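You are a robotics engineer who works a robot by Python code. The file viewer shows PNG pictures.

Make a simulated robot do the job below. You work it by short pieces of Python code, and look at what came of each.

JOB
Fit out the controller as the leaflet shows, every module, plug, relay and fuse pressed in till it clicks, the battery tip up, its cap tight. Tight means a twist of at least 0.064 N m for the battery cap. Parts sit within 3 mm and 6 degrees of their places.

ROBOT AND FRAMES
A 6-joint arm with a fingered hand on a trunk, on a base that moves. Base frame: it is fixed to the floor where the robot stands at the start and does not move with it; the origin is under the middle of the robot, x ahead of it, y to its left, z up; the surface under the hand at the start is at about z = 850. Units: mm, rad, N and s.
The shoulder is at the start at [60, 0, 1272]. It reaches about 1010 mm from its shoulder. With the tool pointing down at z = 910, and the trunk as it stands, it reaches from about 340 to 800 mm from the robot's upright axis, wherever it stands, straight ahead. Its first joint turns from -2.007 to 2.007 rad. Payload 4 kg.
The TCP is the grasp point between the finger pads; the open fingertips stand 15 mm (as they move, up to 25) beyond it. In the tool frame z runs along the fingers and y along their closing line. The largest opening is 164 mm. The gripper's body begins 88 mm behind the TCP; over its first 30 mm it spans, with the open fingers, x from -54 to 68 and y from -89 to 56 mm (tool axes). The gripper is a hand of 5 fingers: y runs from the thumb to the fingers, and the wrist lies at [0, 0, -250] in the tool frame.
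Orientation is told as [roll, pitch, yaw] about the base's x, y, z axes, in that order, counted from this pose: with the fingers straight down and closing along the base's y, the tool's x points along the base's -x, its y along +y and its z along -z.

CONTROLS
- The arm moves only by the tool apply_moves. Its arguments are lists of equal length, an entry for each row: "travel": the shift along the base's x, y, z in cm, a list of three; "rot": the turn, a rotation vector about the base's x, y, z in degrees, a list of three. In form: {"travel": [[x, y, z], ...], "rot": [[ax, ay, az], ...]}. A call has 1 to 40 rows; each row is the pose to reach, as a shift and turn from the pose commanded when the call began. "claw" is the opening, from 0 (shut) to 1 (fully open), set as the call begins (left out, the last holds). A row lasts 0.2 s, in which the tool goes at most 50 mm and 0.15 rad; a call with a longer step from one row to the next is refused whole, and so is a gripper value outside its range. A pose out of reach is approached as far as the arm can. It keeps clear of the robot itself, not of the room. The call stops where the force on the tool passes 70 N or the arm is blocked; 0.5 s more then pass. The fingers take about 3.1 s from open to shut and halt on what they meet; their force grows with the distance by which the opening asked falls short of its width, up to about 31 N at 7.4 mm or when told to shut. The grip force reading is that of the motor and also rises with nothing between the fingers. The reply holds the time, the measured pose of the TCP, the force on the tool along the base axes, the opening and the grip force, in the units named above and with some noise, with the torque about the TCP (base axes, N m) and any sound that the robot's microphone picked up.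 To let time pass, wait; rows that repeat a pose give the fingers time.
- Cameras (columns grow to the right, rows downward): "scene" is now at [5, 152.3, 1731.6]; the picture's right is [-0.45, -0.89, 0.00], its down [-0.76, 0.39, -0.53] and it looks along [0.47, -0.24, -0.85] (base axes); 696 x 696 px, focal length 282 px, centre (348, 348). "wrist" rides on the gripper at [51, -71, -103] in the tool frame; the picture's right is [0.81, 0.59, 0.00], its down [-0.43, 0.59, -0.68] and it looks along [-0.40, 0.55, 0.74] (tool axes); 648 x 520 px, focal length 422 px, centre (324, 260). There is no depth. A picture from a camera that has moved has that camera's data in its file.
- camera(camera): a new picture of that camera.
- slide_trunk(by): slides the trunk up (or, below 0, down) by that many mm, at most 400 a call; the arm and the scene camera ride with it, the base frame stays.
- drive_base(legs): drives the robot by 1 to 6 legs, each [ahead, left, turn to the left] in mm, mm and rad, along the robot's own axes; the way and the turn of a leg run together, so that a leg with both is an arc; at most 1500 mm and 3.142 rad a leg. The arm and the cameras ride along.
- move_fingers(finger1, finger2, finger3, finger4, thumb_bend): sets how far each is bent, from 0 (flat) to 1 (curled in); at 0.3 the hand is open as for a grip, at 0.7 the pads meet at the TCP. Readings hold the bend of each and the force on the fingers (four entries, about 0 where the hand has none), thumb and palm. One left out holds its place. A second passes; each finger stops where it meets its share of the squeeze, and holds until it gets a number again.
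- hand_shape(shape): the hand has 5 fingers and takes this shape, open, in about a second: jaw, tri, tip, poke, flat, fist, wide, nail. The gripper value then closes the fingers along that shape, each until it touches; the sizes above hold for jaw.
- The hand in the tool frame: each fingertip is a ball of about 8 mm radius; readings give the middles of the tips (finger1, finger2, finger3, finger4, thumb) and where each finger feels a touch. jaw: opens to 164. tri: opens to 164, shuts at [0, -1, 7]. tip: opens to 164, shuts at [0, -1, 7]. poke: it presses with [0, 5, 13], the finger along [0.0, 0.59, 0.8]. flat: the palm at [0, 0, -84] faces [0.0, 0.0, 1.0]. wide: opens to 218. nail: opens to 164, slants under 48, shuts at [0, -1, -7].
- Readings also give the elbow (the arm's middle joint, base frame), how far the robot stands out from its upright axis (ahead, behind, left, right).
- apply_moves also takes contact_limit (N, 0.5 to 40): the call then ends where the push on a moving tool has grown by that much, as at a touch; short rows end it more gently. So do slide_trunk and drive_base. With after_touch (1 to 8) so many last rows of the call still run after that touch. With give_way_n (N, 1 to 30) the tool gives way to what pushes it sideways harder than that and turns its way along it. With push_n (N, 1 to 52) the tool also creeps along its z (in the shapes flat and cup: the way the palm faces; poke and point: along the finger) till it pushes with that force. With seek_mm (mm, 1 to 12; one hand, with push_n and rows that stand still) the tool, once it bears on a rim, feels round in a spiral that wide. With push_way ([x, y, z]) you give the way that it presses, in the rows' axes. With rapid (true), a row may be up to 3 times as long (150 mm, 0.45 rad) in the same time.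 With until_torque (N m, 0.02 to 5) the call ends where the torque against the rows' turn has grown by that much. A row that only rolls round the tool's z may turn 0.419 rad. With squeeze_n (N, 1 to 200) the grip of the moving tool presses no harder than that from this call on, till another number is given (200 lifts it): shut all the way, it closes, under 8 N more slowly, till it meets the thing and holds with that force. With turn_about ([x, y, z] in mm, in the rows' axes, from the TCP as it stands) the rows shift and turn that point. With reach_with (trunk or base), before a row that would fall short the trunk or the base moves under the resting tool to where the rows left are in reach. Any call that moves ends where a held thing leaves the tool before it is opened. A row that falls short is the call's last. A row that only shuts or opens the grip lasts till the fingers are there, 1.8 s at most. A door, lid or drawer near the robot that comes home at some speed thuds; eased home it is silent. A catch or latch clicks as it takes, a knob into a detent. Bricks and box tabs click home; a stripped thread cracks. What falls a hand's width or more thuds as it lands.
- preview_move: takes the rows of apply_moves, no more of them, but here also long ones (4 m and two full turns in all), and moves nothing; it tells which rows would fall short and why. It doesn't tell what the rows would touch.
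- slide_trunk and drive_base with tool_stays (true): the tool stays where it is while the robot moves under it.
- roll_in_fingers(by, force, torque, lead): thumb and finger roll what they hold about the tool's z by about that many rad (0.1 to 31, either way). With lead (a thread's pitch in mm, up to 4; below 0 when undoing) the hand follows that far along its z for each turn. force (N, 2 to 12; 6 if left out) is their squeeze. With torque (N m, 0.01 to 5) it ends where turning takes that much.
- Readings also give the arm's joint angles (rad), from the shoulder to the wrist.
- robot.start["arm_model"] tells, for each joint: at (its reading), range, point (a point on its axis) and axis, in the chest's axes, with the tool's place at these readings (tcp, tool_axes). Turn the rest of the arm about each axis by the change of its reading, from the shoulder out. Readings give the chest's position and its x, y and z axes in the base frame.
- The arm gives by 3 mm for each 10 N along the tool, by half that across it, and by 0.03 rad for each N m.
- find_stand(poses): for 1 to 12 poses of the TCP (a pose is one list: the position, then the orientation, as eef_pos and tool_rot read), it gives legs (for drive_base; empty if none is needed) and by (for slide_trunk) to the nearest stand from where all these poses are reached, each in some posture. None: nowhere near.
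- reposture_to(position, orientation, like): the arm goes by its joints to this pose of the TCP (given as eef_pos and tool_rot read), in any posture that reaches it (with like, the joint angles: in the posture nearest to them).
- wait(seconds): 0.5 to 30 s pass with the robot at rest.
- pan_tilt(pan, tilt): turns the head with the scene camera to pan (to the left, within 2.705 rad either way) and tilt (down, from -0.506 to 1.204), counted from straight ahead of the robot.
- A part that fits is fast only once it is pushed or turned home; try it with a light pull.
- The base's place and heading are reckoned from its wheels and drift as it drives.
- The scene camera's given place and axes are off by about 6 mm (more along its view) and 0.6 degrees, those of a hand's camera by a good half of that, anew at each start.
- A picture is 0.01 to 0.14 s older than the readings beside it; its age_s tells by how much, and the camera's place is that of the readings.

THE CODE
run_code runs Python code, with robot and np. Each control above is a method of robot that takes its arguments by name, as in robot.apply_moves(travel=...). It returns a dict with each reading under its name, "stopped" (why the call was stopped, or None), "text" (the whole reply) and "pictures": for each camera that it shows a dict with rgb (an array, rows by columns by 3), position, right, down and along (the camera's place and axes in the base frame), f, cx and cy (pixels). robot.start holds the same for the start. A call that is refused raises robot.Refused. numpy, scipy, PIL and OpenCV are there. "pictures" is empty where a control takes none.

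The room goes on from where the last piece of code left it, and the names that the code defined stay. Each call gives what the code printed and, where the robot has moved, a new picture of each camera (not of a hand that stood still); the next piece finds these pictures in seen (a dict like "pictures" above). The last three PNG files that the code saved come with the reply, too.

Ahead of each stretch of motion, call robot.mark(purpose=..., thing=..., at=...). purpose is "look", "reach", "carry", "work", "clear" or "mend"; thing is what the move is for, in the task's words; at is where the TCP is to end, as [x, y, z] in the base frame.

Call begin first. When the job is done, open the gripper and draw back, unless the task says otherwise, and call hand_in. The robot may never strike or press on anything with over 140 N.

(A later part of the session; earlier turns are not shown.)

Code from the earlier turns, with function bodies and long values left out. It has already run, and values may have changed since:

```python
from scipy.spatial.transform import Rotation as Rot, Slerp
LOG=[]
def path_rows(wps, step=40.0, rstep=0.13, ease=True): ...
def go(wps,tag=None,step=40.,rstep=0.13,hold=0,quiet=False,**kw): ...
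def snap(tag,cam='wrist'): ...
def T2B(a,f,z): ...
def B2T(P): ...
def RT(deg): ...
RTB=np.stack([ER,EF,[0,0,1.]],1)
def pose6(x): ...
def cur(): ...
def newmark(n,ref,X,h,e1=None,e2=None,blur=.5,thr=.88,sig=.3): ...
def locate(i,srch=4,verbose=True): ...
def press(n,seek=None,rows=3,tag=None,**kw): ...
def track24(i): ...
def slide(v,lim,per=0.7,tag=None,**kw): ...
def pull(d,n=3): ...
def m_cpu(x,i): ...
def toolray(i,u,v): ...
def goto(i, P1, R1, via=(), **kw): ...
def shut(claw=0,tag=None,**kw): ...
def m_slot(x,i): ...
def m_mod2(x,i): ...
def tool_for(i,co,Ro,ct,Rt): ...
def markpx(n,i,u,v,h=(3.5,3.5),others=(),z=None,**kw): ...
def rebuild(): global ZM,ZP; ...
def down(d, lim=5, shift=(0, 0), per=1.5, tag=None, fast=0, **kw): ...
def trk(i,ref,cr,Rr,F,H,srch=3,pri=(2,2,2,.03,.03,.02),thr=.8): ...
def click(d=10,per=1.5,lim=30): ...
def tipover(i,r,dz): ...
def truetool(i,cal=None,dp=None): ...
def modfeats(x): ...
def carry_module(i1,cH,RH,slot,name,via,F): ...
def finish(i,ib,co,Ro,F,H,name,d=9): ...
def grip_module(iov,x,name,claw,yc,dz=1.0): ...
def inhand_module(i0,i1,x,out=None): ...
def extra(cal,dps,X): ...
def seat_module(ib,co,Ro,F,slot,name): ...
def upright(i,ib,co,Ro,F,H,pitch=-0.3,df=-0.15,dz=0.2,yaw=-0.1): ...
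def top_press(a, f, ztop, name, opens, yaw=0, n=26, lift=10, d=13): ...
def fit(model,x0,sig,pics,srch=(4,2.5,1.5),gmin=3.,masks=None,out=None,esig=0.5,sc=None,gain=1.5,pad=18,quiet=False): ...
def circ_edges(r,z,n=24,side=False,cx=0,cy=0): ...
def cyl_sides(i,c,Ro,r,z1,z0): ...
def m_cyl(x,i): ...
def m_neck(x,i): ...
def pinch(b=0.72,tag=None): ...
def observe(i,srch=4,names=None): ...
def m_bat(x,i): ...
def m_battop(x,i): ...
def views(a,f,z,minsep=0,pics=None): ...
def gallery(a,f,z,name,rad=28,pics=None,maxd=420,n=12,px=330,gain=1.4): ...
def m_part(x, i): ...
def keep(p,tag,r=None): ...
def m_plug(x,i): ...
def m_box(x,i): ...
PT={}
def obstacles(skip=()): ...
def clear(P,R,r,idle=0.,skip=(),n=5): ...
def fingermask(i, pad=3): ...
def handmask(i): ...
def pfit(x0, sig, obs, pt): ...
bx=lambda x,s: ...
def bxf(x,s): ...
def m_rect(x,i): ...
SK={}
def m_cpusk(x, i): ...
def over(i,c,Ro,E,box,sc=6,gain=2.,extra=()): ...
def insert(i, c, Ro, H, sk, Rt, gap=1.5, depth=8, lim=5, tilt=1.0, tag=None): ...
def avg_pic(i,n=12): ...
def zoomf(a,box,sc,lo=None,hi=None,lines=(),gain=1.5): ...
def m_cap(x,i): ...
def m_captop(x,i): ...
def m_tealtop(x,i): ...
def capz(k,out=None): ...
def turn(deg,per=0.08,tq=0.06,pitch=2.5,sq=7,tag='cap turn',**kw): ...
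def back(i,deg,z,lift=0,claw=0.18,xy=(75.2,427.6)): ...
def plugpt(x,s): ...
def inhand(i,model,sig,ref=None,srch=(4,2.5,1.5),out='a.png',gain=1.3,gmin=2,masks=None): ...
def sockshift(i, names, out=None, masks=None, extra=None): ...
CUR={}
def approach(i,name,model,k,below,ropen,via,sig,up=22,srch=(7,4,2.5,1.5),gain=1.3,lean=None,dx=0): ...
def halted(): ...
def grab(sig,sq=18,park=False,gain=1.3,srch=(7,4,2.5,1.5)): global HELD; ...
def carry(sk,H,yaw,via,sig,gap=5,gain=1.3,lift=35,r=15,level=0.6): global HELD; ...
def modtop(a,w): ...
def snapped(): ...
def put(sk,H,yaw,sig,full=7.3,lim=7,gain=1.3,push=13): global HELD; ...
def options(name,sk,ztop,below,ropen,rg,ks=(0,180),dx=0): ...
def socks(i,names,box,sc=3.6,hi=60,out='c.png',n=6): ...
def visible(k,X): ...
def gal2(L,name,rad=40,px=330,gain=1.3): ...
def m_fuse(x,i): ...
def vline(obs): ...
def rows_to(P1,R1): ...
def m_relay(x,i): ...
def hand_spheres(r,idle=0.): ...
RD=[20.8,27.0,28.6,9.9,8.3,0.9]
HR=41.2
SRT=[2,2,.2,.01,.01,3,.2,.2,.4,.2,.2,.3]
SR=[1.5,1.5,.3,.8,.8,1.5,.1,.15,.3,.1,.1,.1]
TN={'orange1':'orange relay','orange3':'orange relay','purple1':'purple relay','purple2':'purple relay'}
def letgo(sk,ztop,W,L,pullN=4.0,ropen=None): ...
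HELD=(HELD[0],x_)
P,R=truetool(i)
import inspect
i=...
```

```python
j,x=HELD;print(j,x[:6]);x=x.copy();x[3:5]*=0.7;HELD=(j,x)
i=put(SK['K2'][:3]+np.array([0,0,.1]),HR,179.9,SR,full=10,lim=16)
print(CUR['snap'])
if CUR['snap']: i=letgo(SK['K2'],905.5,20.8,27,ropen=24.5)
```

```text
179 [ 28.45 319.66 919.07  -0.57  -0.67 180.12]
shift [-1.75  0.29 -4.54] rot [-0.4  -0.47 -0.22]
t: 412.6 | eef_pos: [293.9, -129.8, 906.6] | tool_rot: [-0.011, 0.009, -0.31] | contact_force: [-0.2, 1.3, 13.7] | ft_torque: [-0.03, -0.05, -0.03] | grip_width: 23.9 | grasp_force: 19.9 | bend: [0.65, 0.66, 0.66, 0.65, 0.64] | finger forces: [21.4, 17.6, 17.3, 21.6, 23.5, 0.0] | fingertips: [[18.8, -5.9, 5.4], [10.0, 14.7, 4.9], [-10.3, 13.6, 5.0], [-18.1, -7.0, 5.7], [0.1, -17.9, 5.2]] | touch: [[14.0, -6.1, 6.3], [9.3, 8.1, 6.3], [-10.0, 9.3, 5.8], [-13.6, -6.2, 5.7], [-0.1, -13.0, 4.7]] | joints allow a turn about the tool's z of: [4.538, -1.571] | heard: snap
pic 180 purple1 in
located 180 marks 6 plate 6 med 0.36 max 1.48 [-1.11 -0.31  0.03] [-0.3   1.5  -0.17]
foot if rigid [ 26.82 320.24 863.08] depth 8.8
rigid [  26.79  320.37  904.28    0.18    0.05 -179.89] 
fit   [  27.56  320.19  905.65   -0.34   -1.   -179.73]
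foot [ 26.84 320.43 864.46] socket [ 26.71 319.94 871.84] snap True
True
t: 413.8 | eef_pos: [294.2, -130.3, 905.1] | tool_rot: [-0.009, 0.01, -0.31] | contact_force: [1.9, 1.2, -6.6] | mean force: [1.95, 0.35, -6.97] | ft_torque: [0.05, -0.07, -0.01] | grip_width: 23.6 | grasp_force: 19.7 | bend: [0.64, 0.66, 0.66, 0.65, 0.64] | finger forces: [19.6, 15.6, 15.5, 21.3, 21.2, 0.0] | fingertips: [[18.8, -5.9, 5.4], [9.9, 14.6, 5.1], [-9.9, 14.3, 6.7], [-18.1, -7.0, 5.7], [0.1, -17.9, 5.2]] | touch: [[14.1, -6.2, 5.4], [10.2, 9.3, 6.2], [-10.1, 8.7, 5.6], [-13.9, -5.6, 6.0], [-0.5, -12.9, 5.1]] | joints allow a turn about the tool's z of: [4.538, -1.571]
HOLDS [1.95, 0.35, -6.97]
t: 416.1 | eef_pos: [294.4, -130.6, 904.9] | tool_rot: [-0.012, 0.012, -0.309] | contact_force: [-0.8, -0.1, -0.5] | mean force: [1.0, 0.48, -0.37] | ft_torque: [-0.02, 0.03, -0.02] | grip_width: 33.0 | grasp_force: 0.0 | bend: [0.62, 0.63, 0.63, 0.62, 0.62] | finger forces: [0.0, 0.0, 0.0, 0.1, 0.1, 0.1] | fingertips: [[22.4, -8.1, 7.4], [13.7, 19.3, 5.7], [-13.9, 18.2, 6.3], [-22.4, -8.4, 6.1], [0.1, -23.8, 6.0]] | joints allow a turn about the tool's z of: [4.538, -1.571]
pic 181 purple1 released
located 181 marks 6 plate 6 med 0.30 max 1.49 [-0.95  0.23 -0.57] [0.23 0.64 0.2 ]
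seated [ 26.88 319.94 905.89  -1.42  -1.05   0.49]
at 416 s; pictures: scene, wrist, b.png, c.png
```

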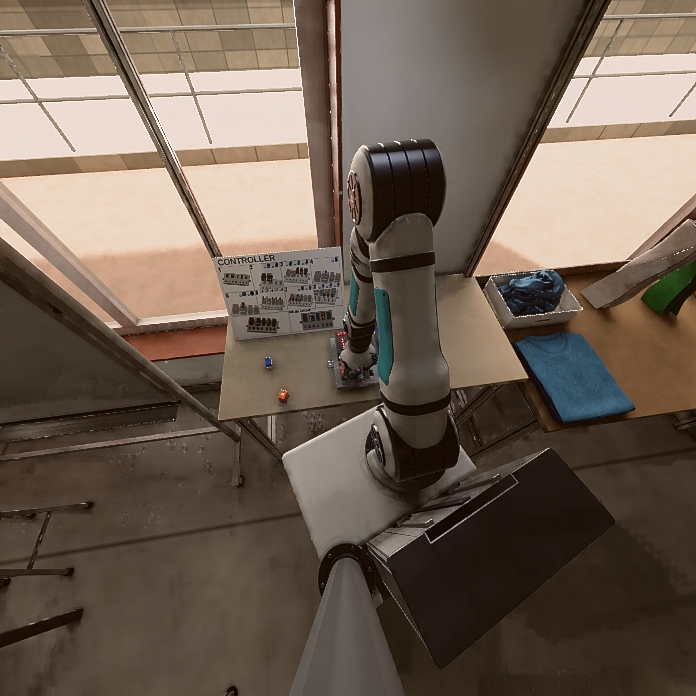

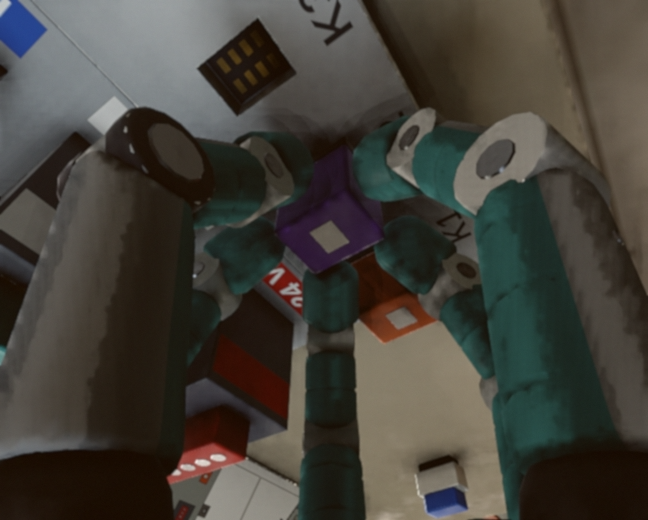

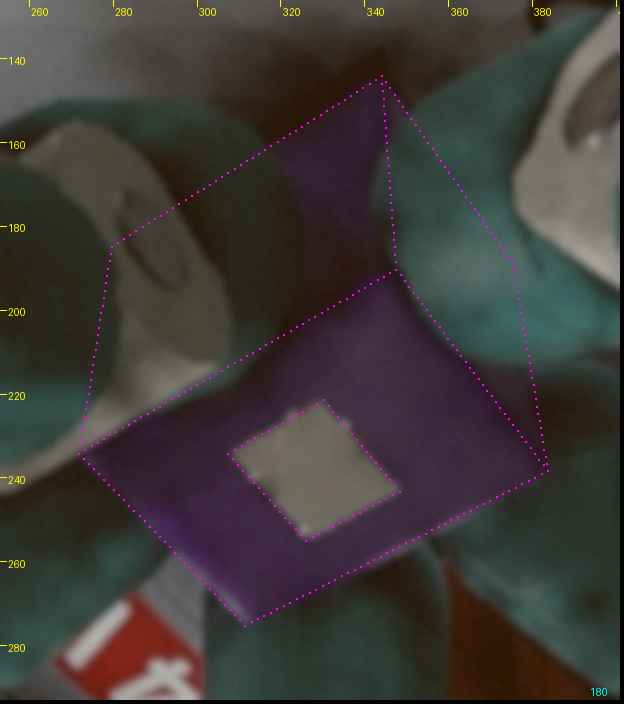

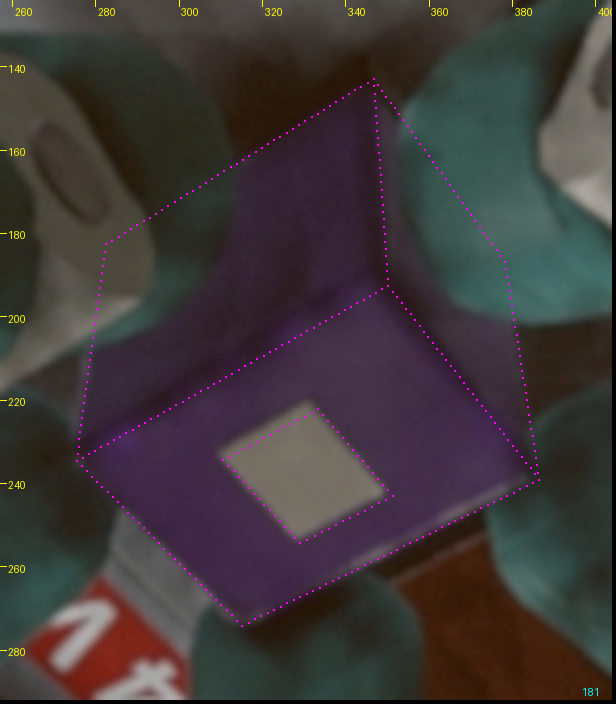

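```python
print({k:np.round(v[:6],1) for k,v in PT.items()})
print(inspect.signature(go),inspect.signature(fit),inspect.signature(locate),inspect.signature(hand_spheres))
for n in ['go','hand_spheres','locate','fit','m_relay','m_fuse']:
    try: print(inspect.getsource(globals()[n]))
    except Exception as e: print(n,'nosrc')
def Rlean(x,k,lean): return RT(x[5]-k)@Rot.from_euler('x',-lean,degrees=True).as_matrix()
for n in PT:
    x=PT[n]
    if x[1]<600: continue
    for lean in (10,13,16,19):
        Rg=Rlean(x,180,lean);Pg=T2B(x[0],x[1],x[2]-7)-Rg[:,2]*6.8+Rg[:,1]*0.06*x[6]
        S=hand_spheres(25.6,0.);X=B2T(Pg+S[:,:3]@Rg.T);k=(X[:,1]+S[:,3]).argmax()
        print(n,lean,'fmax %.1f'%(X[k,1]+S[k,3]),'at z %.0f'%X[k,2],S[k].round(0),'zmin %.1f'%(X[:,2]-S[:,3]).min(), 'toolz',(Rg[:,2]@RTB).round(2))
```

```text
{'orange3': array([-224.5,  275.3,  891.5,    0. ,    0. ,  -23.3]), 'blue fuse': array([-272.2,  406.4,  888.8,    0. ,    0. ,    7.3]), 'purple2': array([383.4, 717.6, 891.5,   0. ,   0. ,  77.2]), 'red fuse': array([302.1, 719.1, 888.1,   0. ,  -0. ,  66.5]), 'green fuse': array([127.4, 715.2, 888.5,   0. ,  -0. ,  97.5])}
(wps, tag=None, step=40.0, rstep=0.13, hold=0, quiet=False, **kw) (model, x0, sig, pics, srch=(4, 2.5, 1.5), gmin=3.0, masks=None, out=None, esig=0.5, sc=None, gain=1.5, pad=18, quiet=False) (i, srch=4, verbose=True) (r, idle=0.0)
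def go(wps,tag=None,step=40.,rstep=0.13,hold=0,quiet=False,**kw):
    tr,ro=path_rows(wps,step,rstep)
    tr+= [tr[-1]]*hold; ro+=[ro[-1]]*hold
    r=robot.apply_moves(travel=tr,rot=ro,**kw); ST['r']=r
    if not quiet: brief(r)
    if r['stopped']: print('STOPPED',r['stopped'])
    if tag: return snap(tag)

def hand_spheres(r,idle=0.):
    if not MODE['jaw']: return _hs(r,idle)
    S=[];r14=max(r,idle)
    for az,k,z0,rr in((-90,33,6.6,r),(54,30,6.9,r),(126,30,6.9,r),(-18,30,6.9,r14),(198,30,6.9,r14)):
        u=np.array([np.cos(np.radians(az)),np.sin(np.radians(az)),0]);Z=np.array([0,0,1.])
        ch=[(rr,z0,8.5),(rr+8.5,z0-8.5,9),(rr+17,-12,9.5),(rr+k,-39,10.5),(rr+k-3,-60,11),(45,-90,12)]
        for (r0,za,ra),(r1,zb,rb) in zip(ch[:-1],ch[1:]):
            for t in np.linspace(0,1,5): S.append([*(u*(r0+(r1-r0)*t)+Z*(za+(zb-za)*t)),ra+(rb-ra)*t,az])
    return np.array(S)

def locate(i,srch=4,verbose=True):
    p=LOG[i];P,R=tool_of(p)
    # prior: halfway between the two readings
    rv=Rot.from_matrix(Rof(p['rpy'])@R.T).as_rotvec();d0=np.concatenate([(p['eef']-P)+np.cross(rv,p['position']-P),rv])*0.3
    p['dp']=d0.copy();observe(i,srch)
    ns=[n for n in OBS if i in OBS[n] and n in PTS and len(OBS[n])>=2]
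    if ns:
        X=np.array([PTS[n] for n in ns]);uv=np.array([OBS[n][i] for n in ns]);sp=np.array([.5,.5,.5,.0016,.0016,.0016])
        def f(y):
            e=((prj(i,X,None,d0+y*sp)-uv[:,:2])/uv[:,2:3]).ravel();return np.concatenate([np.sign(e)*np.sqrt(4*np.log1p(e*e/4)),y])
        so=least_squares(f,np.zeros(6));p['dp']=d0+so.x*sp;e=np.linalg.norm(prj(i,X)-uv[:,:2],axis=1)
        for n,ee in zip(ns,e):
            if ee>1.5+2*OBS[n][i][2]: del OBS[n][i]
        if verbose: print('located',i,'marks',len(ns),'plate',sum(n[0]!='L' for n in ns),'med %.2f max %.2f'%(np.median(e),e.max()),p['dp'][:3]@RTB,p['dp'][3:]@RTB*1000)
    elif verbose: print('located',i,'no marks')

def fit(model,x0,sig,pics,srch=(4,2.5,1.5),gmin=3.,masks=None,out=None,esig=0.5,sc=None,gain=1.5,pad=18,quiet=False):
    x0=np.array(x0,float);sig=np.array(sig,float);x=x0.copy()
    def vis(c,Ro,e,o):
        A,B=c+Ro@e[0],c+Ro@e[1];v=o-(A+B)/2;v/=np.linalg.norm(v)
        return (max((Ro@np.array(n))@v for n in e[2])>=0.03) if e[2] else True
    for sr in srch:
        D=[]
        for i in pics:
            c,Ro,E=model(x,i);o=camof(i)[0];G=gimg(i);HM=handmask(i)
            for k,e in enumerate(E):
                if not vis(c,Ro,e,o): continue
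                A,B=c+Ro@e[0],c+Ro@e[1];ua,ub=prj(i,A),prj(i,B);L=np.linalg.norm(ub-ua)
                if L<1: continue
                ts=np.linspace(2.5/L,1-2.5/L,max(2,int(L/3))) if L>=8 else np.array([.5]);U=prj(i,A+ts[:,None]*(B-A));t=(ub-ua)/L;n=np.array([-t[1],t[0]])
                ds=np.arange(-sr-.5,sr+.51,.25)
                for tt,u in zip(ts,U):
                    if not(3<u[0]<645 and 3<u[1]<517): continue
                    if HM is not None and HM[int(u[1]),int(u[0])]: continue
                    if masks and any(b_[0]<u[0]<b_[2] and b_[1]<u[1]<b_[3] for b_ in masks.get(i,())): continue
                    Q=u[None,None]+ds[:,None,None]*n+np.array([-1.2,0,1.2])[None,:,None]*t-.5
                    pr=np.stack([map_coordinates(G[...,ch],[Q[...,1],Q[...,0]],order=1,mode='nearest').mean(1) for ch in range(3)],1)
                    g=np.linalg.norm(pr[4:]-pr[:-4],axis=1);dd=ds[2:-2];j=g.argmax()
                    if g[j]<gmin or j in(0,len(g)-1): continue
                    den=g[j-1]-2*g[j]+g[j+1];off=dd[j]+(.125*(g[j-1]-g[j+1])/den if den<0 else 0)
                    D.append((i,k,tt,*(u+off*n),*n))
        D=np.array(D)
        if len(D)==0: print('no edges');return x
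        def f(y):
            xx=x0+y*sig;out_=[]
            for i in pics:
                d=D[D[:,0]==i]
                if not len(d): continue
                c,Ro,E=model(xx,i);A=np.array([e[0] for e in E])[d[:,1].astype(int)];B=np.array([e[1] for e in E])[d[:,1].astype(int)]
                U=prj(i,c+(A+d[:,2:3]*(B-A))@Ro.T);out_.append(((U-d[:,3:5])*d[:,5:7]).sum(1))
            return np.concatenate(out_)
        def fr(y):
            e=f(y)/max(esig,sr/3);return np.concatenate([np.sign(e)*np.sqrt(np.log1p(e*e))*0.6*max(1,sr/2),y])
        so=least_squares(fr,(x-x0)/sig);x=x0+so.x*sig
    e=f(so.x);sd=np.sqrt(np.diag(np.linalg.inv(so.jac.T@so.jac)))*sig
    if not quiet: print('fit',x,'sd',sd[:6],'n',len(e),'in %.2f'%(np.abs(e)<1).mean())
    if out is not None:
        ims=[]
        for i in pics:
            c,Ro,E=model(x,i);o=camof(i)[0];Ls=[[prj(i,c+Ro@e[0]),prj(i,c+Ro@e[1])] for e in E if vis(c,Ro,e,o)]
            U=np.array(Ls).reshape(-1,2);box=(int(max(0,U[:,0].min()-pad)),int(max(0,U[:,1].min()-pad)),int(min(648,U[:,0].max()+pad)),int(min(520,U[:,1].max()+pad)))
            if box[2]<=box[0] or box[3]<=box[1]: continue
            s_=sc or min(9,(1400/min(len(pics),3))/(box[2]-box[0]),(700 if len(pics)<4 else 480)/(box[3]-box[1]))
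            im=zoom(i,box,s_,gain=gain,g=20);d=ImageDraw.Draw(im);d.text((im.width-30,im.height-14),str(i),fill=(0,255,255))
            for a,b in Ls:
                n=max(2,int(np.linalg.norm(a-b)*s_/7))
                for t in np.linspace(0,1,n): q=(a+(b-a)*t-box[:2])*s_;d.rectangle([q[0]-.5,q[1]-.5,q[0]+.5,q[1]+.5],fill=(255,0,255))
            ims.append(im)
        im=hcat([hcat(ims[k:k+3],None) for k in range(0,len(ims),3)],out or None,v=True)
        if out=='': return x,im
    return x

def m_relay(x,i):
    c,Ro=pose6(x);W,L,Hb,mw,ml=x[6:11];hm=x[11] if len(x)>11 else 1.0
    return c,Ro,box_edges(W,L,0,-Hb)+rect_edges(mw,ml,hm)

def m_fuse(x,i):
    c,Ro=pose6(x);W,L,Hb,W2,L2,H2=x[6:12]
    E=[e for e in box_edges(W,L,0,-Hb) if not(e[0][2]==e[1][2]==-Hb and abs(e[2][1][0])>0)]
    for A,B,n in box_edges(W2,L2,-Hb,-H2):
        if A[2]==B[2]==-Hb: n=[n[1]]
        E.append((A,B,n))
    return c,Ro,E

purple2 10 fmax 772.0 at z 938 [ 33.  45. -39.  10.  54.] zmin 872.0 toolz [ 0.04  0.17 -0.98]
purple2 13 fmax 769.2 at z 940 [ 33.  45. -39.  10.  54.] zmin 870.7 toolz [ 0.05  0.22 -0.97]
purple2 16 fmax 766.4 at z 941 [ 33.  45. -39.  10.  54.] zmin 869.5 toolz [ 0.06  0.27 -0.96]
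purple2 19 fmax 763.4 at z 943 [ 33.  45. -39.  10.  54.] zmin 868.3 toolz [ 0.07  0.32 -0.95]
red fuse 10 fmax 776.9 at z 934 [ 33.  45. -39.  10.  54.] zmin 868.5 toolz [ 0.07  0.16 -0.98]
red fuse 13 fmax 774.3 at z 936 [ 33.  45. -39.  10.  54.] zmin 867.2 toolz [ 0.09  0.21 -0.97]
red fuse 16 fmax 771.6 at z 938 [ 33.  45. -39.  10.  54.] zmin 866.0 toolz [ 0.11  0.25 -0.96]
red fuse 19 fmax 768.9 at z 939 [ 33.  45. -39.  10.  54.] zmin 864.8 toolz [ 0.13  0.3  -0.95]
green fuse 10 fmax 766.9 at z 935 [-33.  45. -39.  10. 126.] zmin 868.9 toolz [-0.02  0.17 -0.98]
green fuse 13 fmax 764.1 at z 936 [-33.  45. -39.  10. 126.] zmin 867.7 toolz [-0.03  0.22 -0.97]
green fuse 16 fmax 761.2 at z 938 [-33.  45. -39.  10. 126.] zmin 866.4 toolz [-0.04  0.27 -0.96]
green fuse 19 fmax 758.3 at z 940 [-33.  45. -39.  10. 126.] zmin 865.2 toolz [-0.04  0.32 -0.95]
at 416 s; pictures: none, as the robot has not moved
```

```python
TN.update({'red fuse':'red fuse','green fuse':'green fuse','blue fuse':'blue fuse'})
def graspose(x,k,lean,below,dx=0):
    Rg=Rlean(x,k,lean);return T2B(x[0],x[1],x[2]-below)-Rg[:,2]*6.8+Rg[:,1]*0.06*x[6]+Rg[:,0]*dx,Rg
def RL(deg,lean): return RT(deg)@Rot.from_euler('x',-lean,degrees=True).as_matrix()
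def pathcheck(i,wps,r,skip=(),prev=True):
    P,R=truetool(i);Pc,Rc=cur();dR=Rc@R.T
    tr,ro=path_rows([(Pc+(p-P),dR@q) for p,q in wps],40.,0.13)
    for t,o in zip(tr,ro):
        p=P+np.array(t)*10;q=Rot.from_rotvec(o,degrees=True).as_matrix()@R
        S=hand_spheres(r,0.);X=B2T(p+S[:,:3]@q.T)
        print(B2T(p).round(0),clear(p,q,r,skip=skip,n=2),'fmax %.0f'%(X[:,1]+S[:,3]).max())
    if prev: print(robot.preview_move(travel=tr,rot=ro)['text'][:600])
x=PT['purple2'];print(x)
Pg,Rg=graspose(x,180,13,7)
via=[(T2B(26.9,320,945),RT(0)),(T2B(70,335,1000),RT(-14)),(T2B(230,500,1012),RL(-60,7)),(T2B(365,672,965),RL(-98,13))]
pathcheck(181,via+[(Pg+[0,0,26],Rg)],24.5)
```

```text
[383.44 717.62 891.5    0.     0.    77.24  20.8   27.    28.6    9.9    8.3    0.9 ]
[ 26. 320. 926.] [(7.8, 'purple1 seated', 54), (12.1, 'CPU', 198)] fmax 383
[ 38. 324. 959.] [(27.6, 'white', 198), (30.7, 'teal', 198)] fmax 385
[ 60. 331. 987.] [(43.5, 'teal', 198), (44.8, 'white', 126)] fmax 390
[  83.  349. 1001.] [(46.6, 'teal', 126), (47.8, 'white', 126)] fmax 403
[ 108.  374. 1003.] [(44.6, 'cap', 126), (44.9, 'blue plug seated', 198)] fmax 432
[ 133.  400. 1005.] [(47.1, 'blue plug seated', -18), (49.4, 'cap', 54)] fmax 459
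[ 158.  425. 1007.] [(47.3, 'yellow plug seated', -90), (48.7, 'blue plug seated', -18)] fmax 486
[ 182.  451. 1008.] [(49.0, 'yellow plug seated', -90), (57.9, 'blue plug seated', -18)] fmax 512
[ 207.  476. 1010.] [(58.0, 'yellow plug seated', -18), (59.5, 'green plug seated', -90)] fmax 538
[ 232.  502. 1011.] [(67.8, '010', -90), (70.8, 'OUT', -18)] fmax 562
[ 255.  532. 1003.] [(71.0, '010', -90), (81.8, 'OUT', -18)] fmax 590
[278. 561. 995.] [(83.8, '010', -90), (102.1, 'OUT', -18)] fmax 617
[301. 591. 987.] [(102.9, '010', -90), (117.3, 'table', -90)] fmax 643
[325. 621. 979.] [(100.0, 'red fuse', 54), (104.4, 'purple2', 126)] fmax 669
[348. 650. 971.] [(78.3, 'purple2', 126), (78.6, 'wall', 54)] fmax 697
[368. 679. 958.] [(48.0, 'wall', 54), (56.1, 'purple2', 126)] fmax 728
[378. 705. 931.] [(21.1, 'wall', 54), (24.6, 'purple2', 198)] fmax 755
[383. 717. 917.] [(7.8, 'wall', 54), (10.1, 'purple2', -90)] fmax 768
every row is in reach
fingertips at the last pose, as now bent (base frame): [[556.0, -575.0, 911.0], [574.0, -597.0, 918.0], [559.0, -620.0, 918.0], [532.0, -614.0, 912.0], [531.0, -586.0, 908.0]]
at 416 s; pictures: scene, wrist
```

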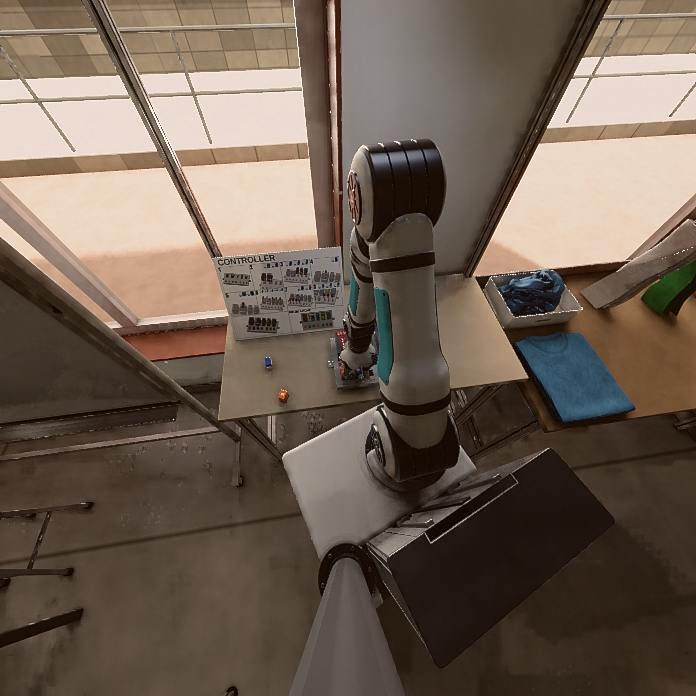

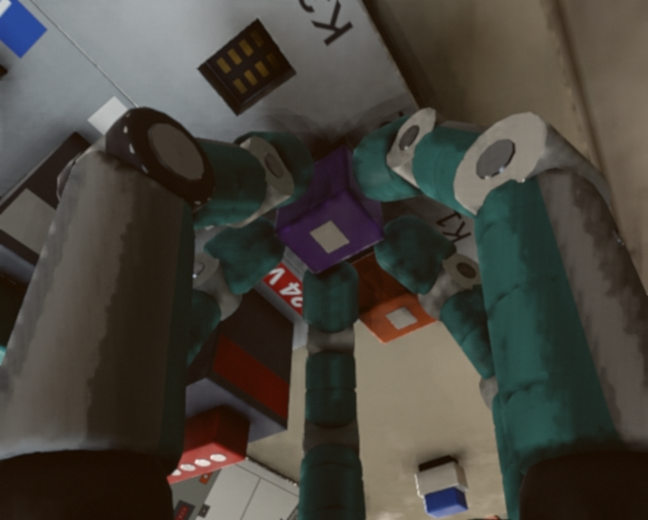

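```python
robot.mark(purpose='reach',thing='purple relay',at=[float(v) for v in Pg])
via=[(T2B(26.9,320,945),RT(0)),(T2B(70,335,995),RT(-14)),(T2B(230,500,1000),RL(-60,7)),(T2B(360,665,960),RL(-98,13))]
i=goto(181,Pg+T2B(-2,-10,30),Rg,via=via,tag='purple2 over')
locate(i)
xx=fit(m_relay,x,SRT,[i],srch=(9,6,4,2.5,1.5),gmin=2,out='a.png',gain=1.6)
print(B2T(truetool(i)[0]))
```

```text
t: 420.6 | eef_pos: [540.4, -592.5, 924.3] | tool_rot: [0.228, -0.001, -2.128] | contact_force: [-0.8, 0.3, 0.3] | ft_torque: [0.01, -0.01, 0.02] | grip_width: 33.4 | grasp_force: 0.0 | bend: [0.62, 0.62, 0.62, 0.62, 0.62] | finger forces: [0.0, 0.1, 0.0, 0.1, 0.0, 0.0] | fingertips: [[22.4, -8.1, 7.4], [13.7, 19.3, 5.7], [-13.8, 19.2, 6.6], [-22.4, -8.4, 6.1], [0.1, -23.8, 6.0]] | joints allow a turn about the tool's z of: [3.142, -2.618]
pic 182 purple2 over
located 182 no marks
fit [384.71 719.57 891.52  -0.    -0.    77.03  20.8   26.91  28.55  10.05   8.34   1.17] sd [0.14 0.18 0.19 0.01 0.01 0.43] n 105 in 0.96
[380.68 706.11 924.4 ]
at 421 s; pictures: scene, wrist, a.png
```

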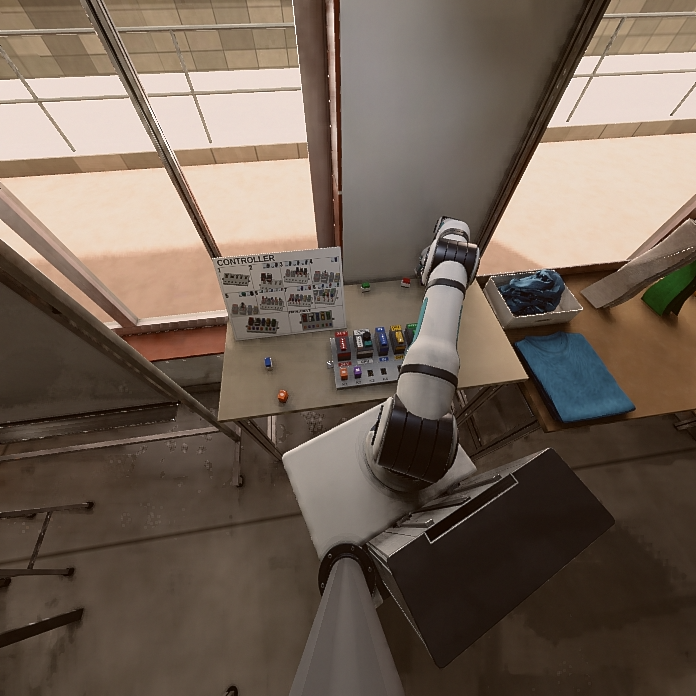

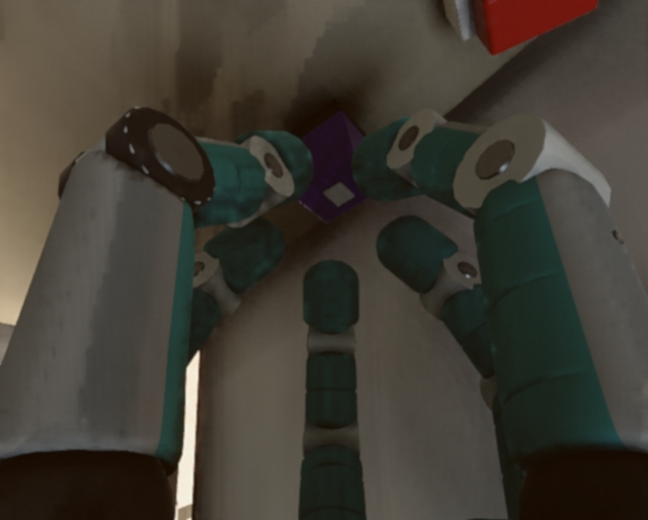

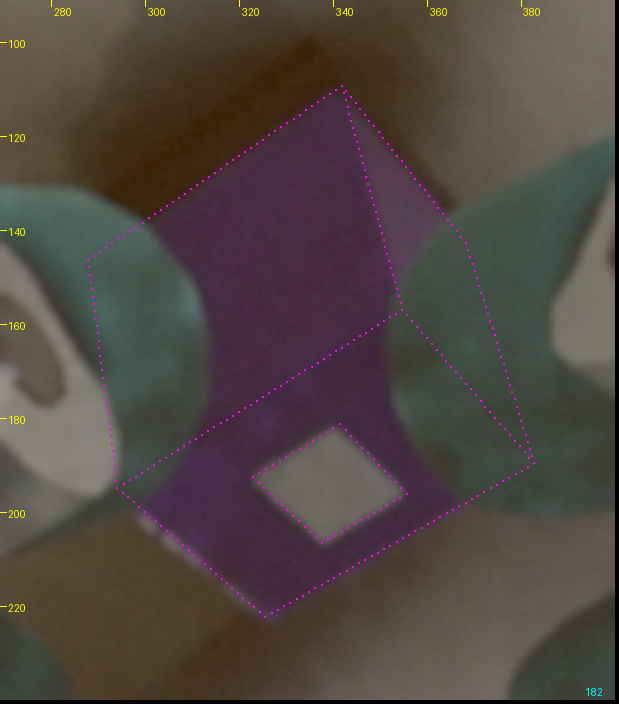

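```python
x2=fit(m_relay,[*xx[:6],*RD],[2,2,2,.01,.01,2,.02,.02,.05,.1,.1,.2],[182],srch=(2.5,1.5),gmin=2)
xg=xx.copy();xg[:3]=(xx[:3]+x2[:3])/2
Pg,Rg=graspose(xg,180,13,8)
CUR.clear();CUR.update(name='purple2',model=m_relay,k=180,below=8,x=xg,i=182,ropen=26.2,dx=0,snap=False)
i=goto(182,Pg,Rg,via=[(Pg+[0,0,19],Rg)],tag='purple2 down',step=5,contact_limit=3,claw=2*(26.2-8)/164)
locate(i);print(halted())
x0=fit(m_relay,[*xg[:6],*RD],[2,2,1,.01,.01,2,.02,.02,.05,.1,.1,.2],[i],srch=(7,4,2.5,1.5),gmin=2,out='a.png',gain=1.8)
P,R=truetool(i);print(B2T(P),(graspose(x0,180,13,8)[0]-P)@R)
```

```text
fit [384.83 719.68 891.38  -0.    -0.    76.99  20.8   27.    28.6    9.93   8.31   1.05] sd [0.22 0.3  0.41 0.01 0.01 0.41] n 104 in 0.94
t: 423.0 | eef_pos: [551.7, -600.5, 889.7] | tool_rot: [0.23, 0.0, -2.135] | contact_force: [0.1, 0.8, -0.9] | ft_torque: [-0.01, 0.01, -0.03] | grip_width: 37.2 | grasp_force: 0.0 | bend: [0.61, 0.61, 0.62, 0.61, 0.61] | finger forces: [0.1, 0.0, 0.0, 0.0, 0.0, 0.1] | fingertips: [[24.6, -8.2, 7.6], [15.0, 20.5, 6.9], [-14.7, 22.0, 6.6], [-25.3, -7.9, 6.4], [0.0, -25.2, 6.2]] | joints allow a turn about the tool's z of: [3.142, -2.618]
pic 183 purple2 down
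located 183 no marks
False
fit [383.13 717.53 893.4   -0.    -0.    78.05  20.8   27.01  28.58   9.94   8.29   0.64] sd [0.16 0.18 0.2  0.01 0.01 0.28] n 155 in 0.90
[384.   719.01 889.86] [ 0.51 -1.35 -2.82]
at 423 s; pictures: scene, wrist, a.png
```

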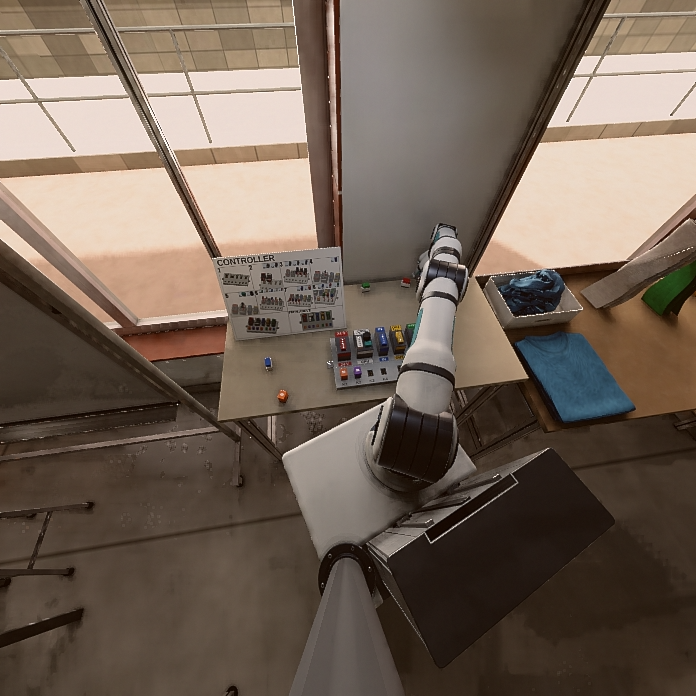

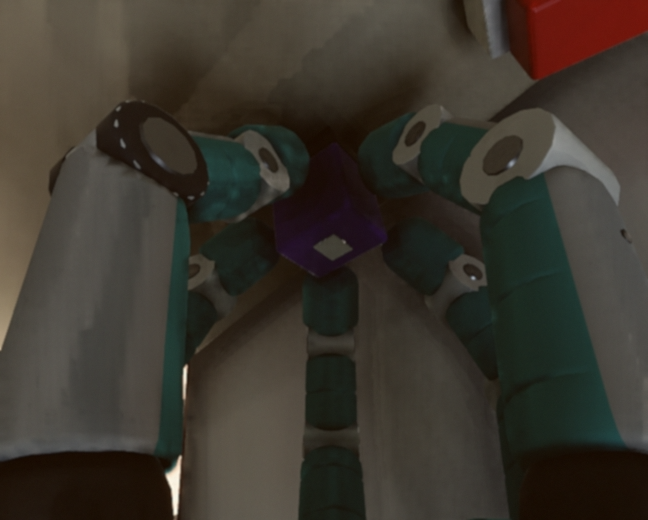

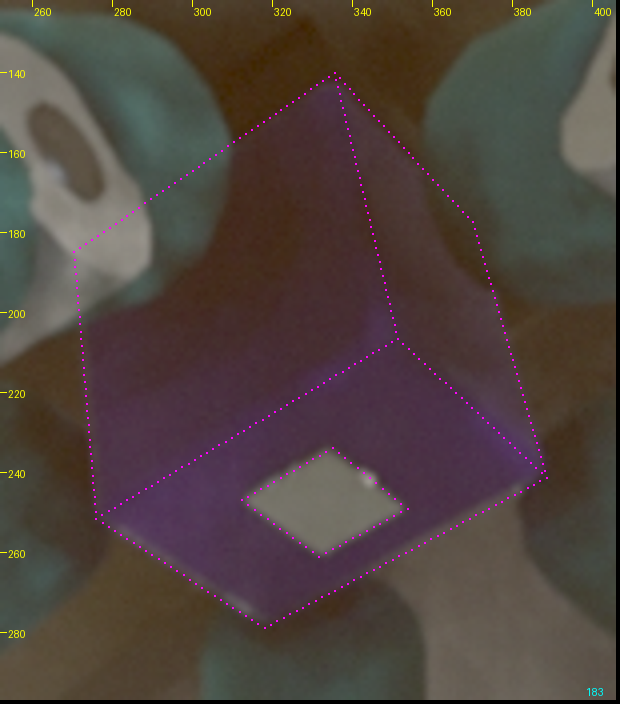

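```python
x0=fit(m_relay,[*xg[:6],*RD],[2,2,.05,.01,.01,2,.2,.2,.4,.2,.2,.3],[183],srch=(7,4,2.5,1.5),gmin=2)
shut(0,squeeze_n=20)
j=snap('purple2 held');LOG[j]['dp']=LOG[183]['dp']
SL=[2,2,.6,5,5,2.5,.05,.05,.1,.1,.1,.1]
xx=fit(m_relay,x0,SL,[j],srch=(9,7,4,3,2,1.5,1.5),gmin=2,out='a.png',gain=1.8);c,Ro=pose6(xx);P,R=truetool(j)
print('in tool',(c-P)@R, 'axis in tool',Ro[:,2]@R);HELD=(j,xx)
```

```text
fit [384.46 718.92 891.46  -0.     0.    78.73  20.82  27.78  28.49  10.12   8.33   0.98] sd [0.08 0.09 0.05 0.01 0.01 0.34] n 156 in 0.84
t: 424.5 | eef_pos: [551.4, -600.8, 889.7] | tool_rot: [0.23, 0.0, -2.135] | contact_force: [-0.2, 0.8, -0.5] | mean force: [0.14, 0.15, 0.35] | ft_torque: [0.01, -0.01, -0.01] | grip_width: 23.8 | grasp_force: 20.0 | bend: [0.65, 0.68, 0.68, 0.64, 0.64] | finger forces: [17.8, 14.6, 14.4, 18.0, 17.2, 0.1] | fingertips: [[18.6, -4.5, 6.9], [7.3, 12.9, 4.4], [-7.6, 12.9, 4.9], [-18.7, -5.8, 5.5], [-0.4, -18.8, 5.3]] | touch: [[13.3, -4.9, 5.0], [7.4, 8.9, 4.1], [-7.5, 8.7, 4.1], [-14.5, -5.6, 5.8], [-0.4, -14.2, 6.2]] | joints allow a turn about the tool's z of: [3.142, -2.618]
pic 184 purple2 held
fit [385.69 716.74 891.99  -0.27 -12.28  76.63  20.82  27.79  28.49  10.12   8.33   0.94] sd [0.18 0.21 0.22 0.26 0.29 0.32] n 153 in 0.93
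in tool [-1.82 -1.15 -2.45] axis in tool [ 0.01  0.01 -1.  ]
at 425 s; pictures: scene, wrist, a.png
```

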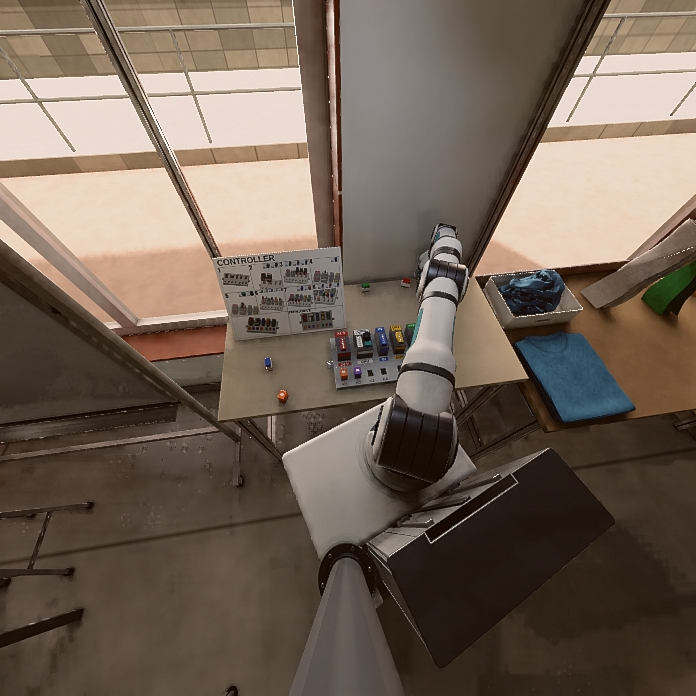

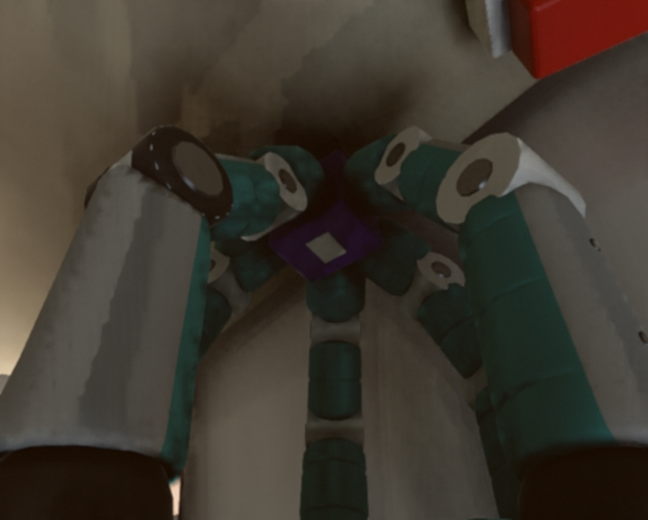

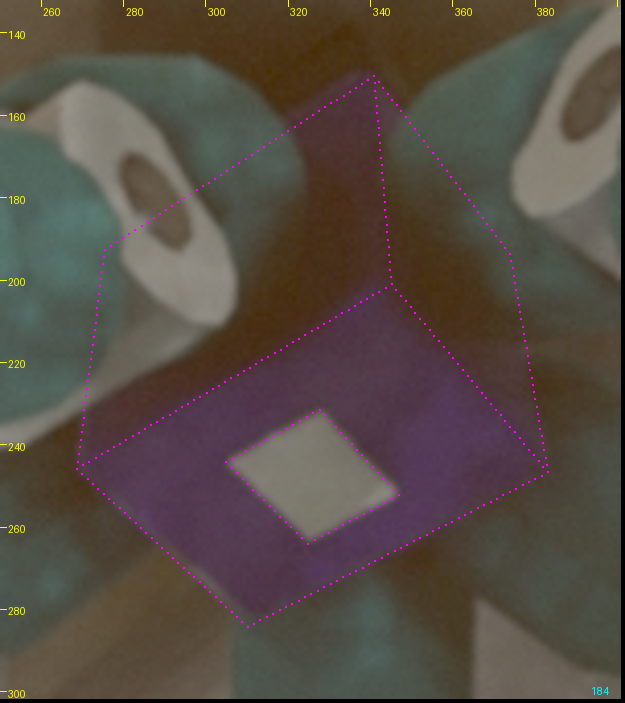

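```python
xx=fit(m_relay,[*xx[:6],*RD],[2,2,1,3,3,2,.1,.15,.2,.1,.1,.1],[184],srch=(4,3,2,1.5,1.5),gmin=1.2,out='a.png',gain=2.2);c,Ro=pose6(xx);P,R=truetool(184)
print('in tool',(c-P)@R, 'axis in tool',Ro[:,2]@R, 'x axis',Ro[:,0]@R);HELD=(184,xx)
via=[(T2B(365,680,965),RL(-96,12)),(T2B(250,520,1012),RL(-58,6)),(T2B(110,352,1008),RT(-10)),(T2B(74,320,965),RT(0))]
i=carry(SK['K3'],HR,180,via,[1.5,1.5,.8,2,2,1.5,.1,.15,.3,.1,.1,.1],level=1,lift=30,r=17)
socks(i,('K3','K4'),(270,60,420,240),sc=4.3,hi=150)
```

```text
fit [384.2  715.08 893.75  -0.53 -10.82  76.66  20.81  27.11  28.65   9.94   8.25   0.88] sd [0.24 0.27 0.29 0.26 0.28 0.32] n 163 in 0.96
in tool [-0.74 -2.66 -4.61] axis in tool [ 0.01  0.04 -1.  ] x axis [-0.    1.    0.04]
clear seated [(0.5, 'purple1 seated', 126), (8.4, 'CPU', 198), (13.3, 'plate', 198), (15.0, 'teal', 198)]
t: 429.3 | eef_pos: [279.4, -171.6, 913.5] | tool_rot: [0.04, 0.013, -0.336] | contact_force: [-0.6, -0.6, 0.2] | ft_torque: [-0.04, 0.02, -0.01] | grip_width: 24.0 | grasp_force: 20.4 | bend: [0.65, 0.68, 0.68, 0.64, 0.64] | finger forces: [20.8, 14.7, 13.3, 20.9, 21.2, 0.0] | fingertips: [[18.9, -5.4, 6.3], [8.5, 11.5, 4.9], [-8.7, 12.8, 4.9], [-18.7, -5.8, 5.5], [-0.4, -18.8, 5.3]] | touch: [[13.1, -5.9, 6.4], [8.0, 8.0, 4.8], [-9.0, 7.9, 3.2], [-14.0, -5.7, 5.6], [-0.2, -14.3, 5.4]] | joints allow a turn about the tool's z of: [4.887, -1.047]
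pic 185 purple2 over
located 185 marks 6 plate 5 med 0.25 max 1.16 [-0.3   0.74 -0.36] [0.61 1.21 0.16]
rigid [ 72.9  320.13 917.48   0.12  -0.07 179.86] 
fit   [ 73.26 319.95 917.82  -0.36   1.02 180.12]
foot [ 73.99 320.21 876.62] socket [ 72.67 319.73 871.7 ]
at 429 s; pictures: scene, wrist, a.png, b.png, c.png
```

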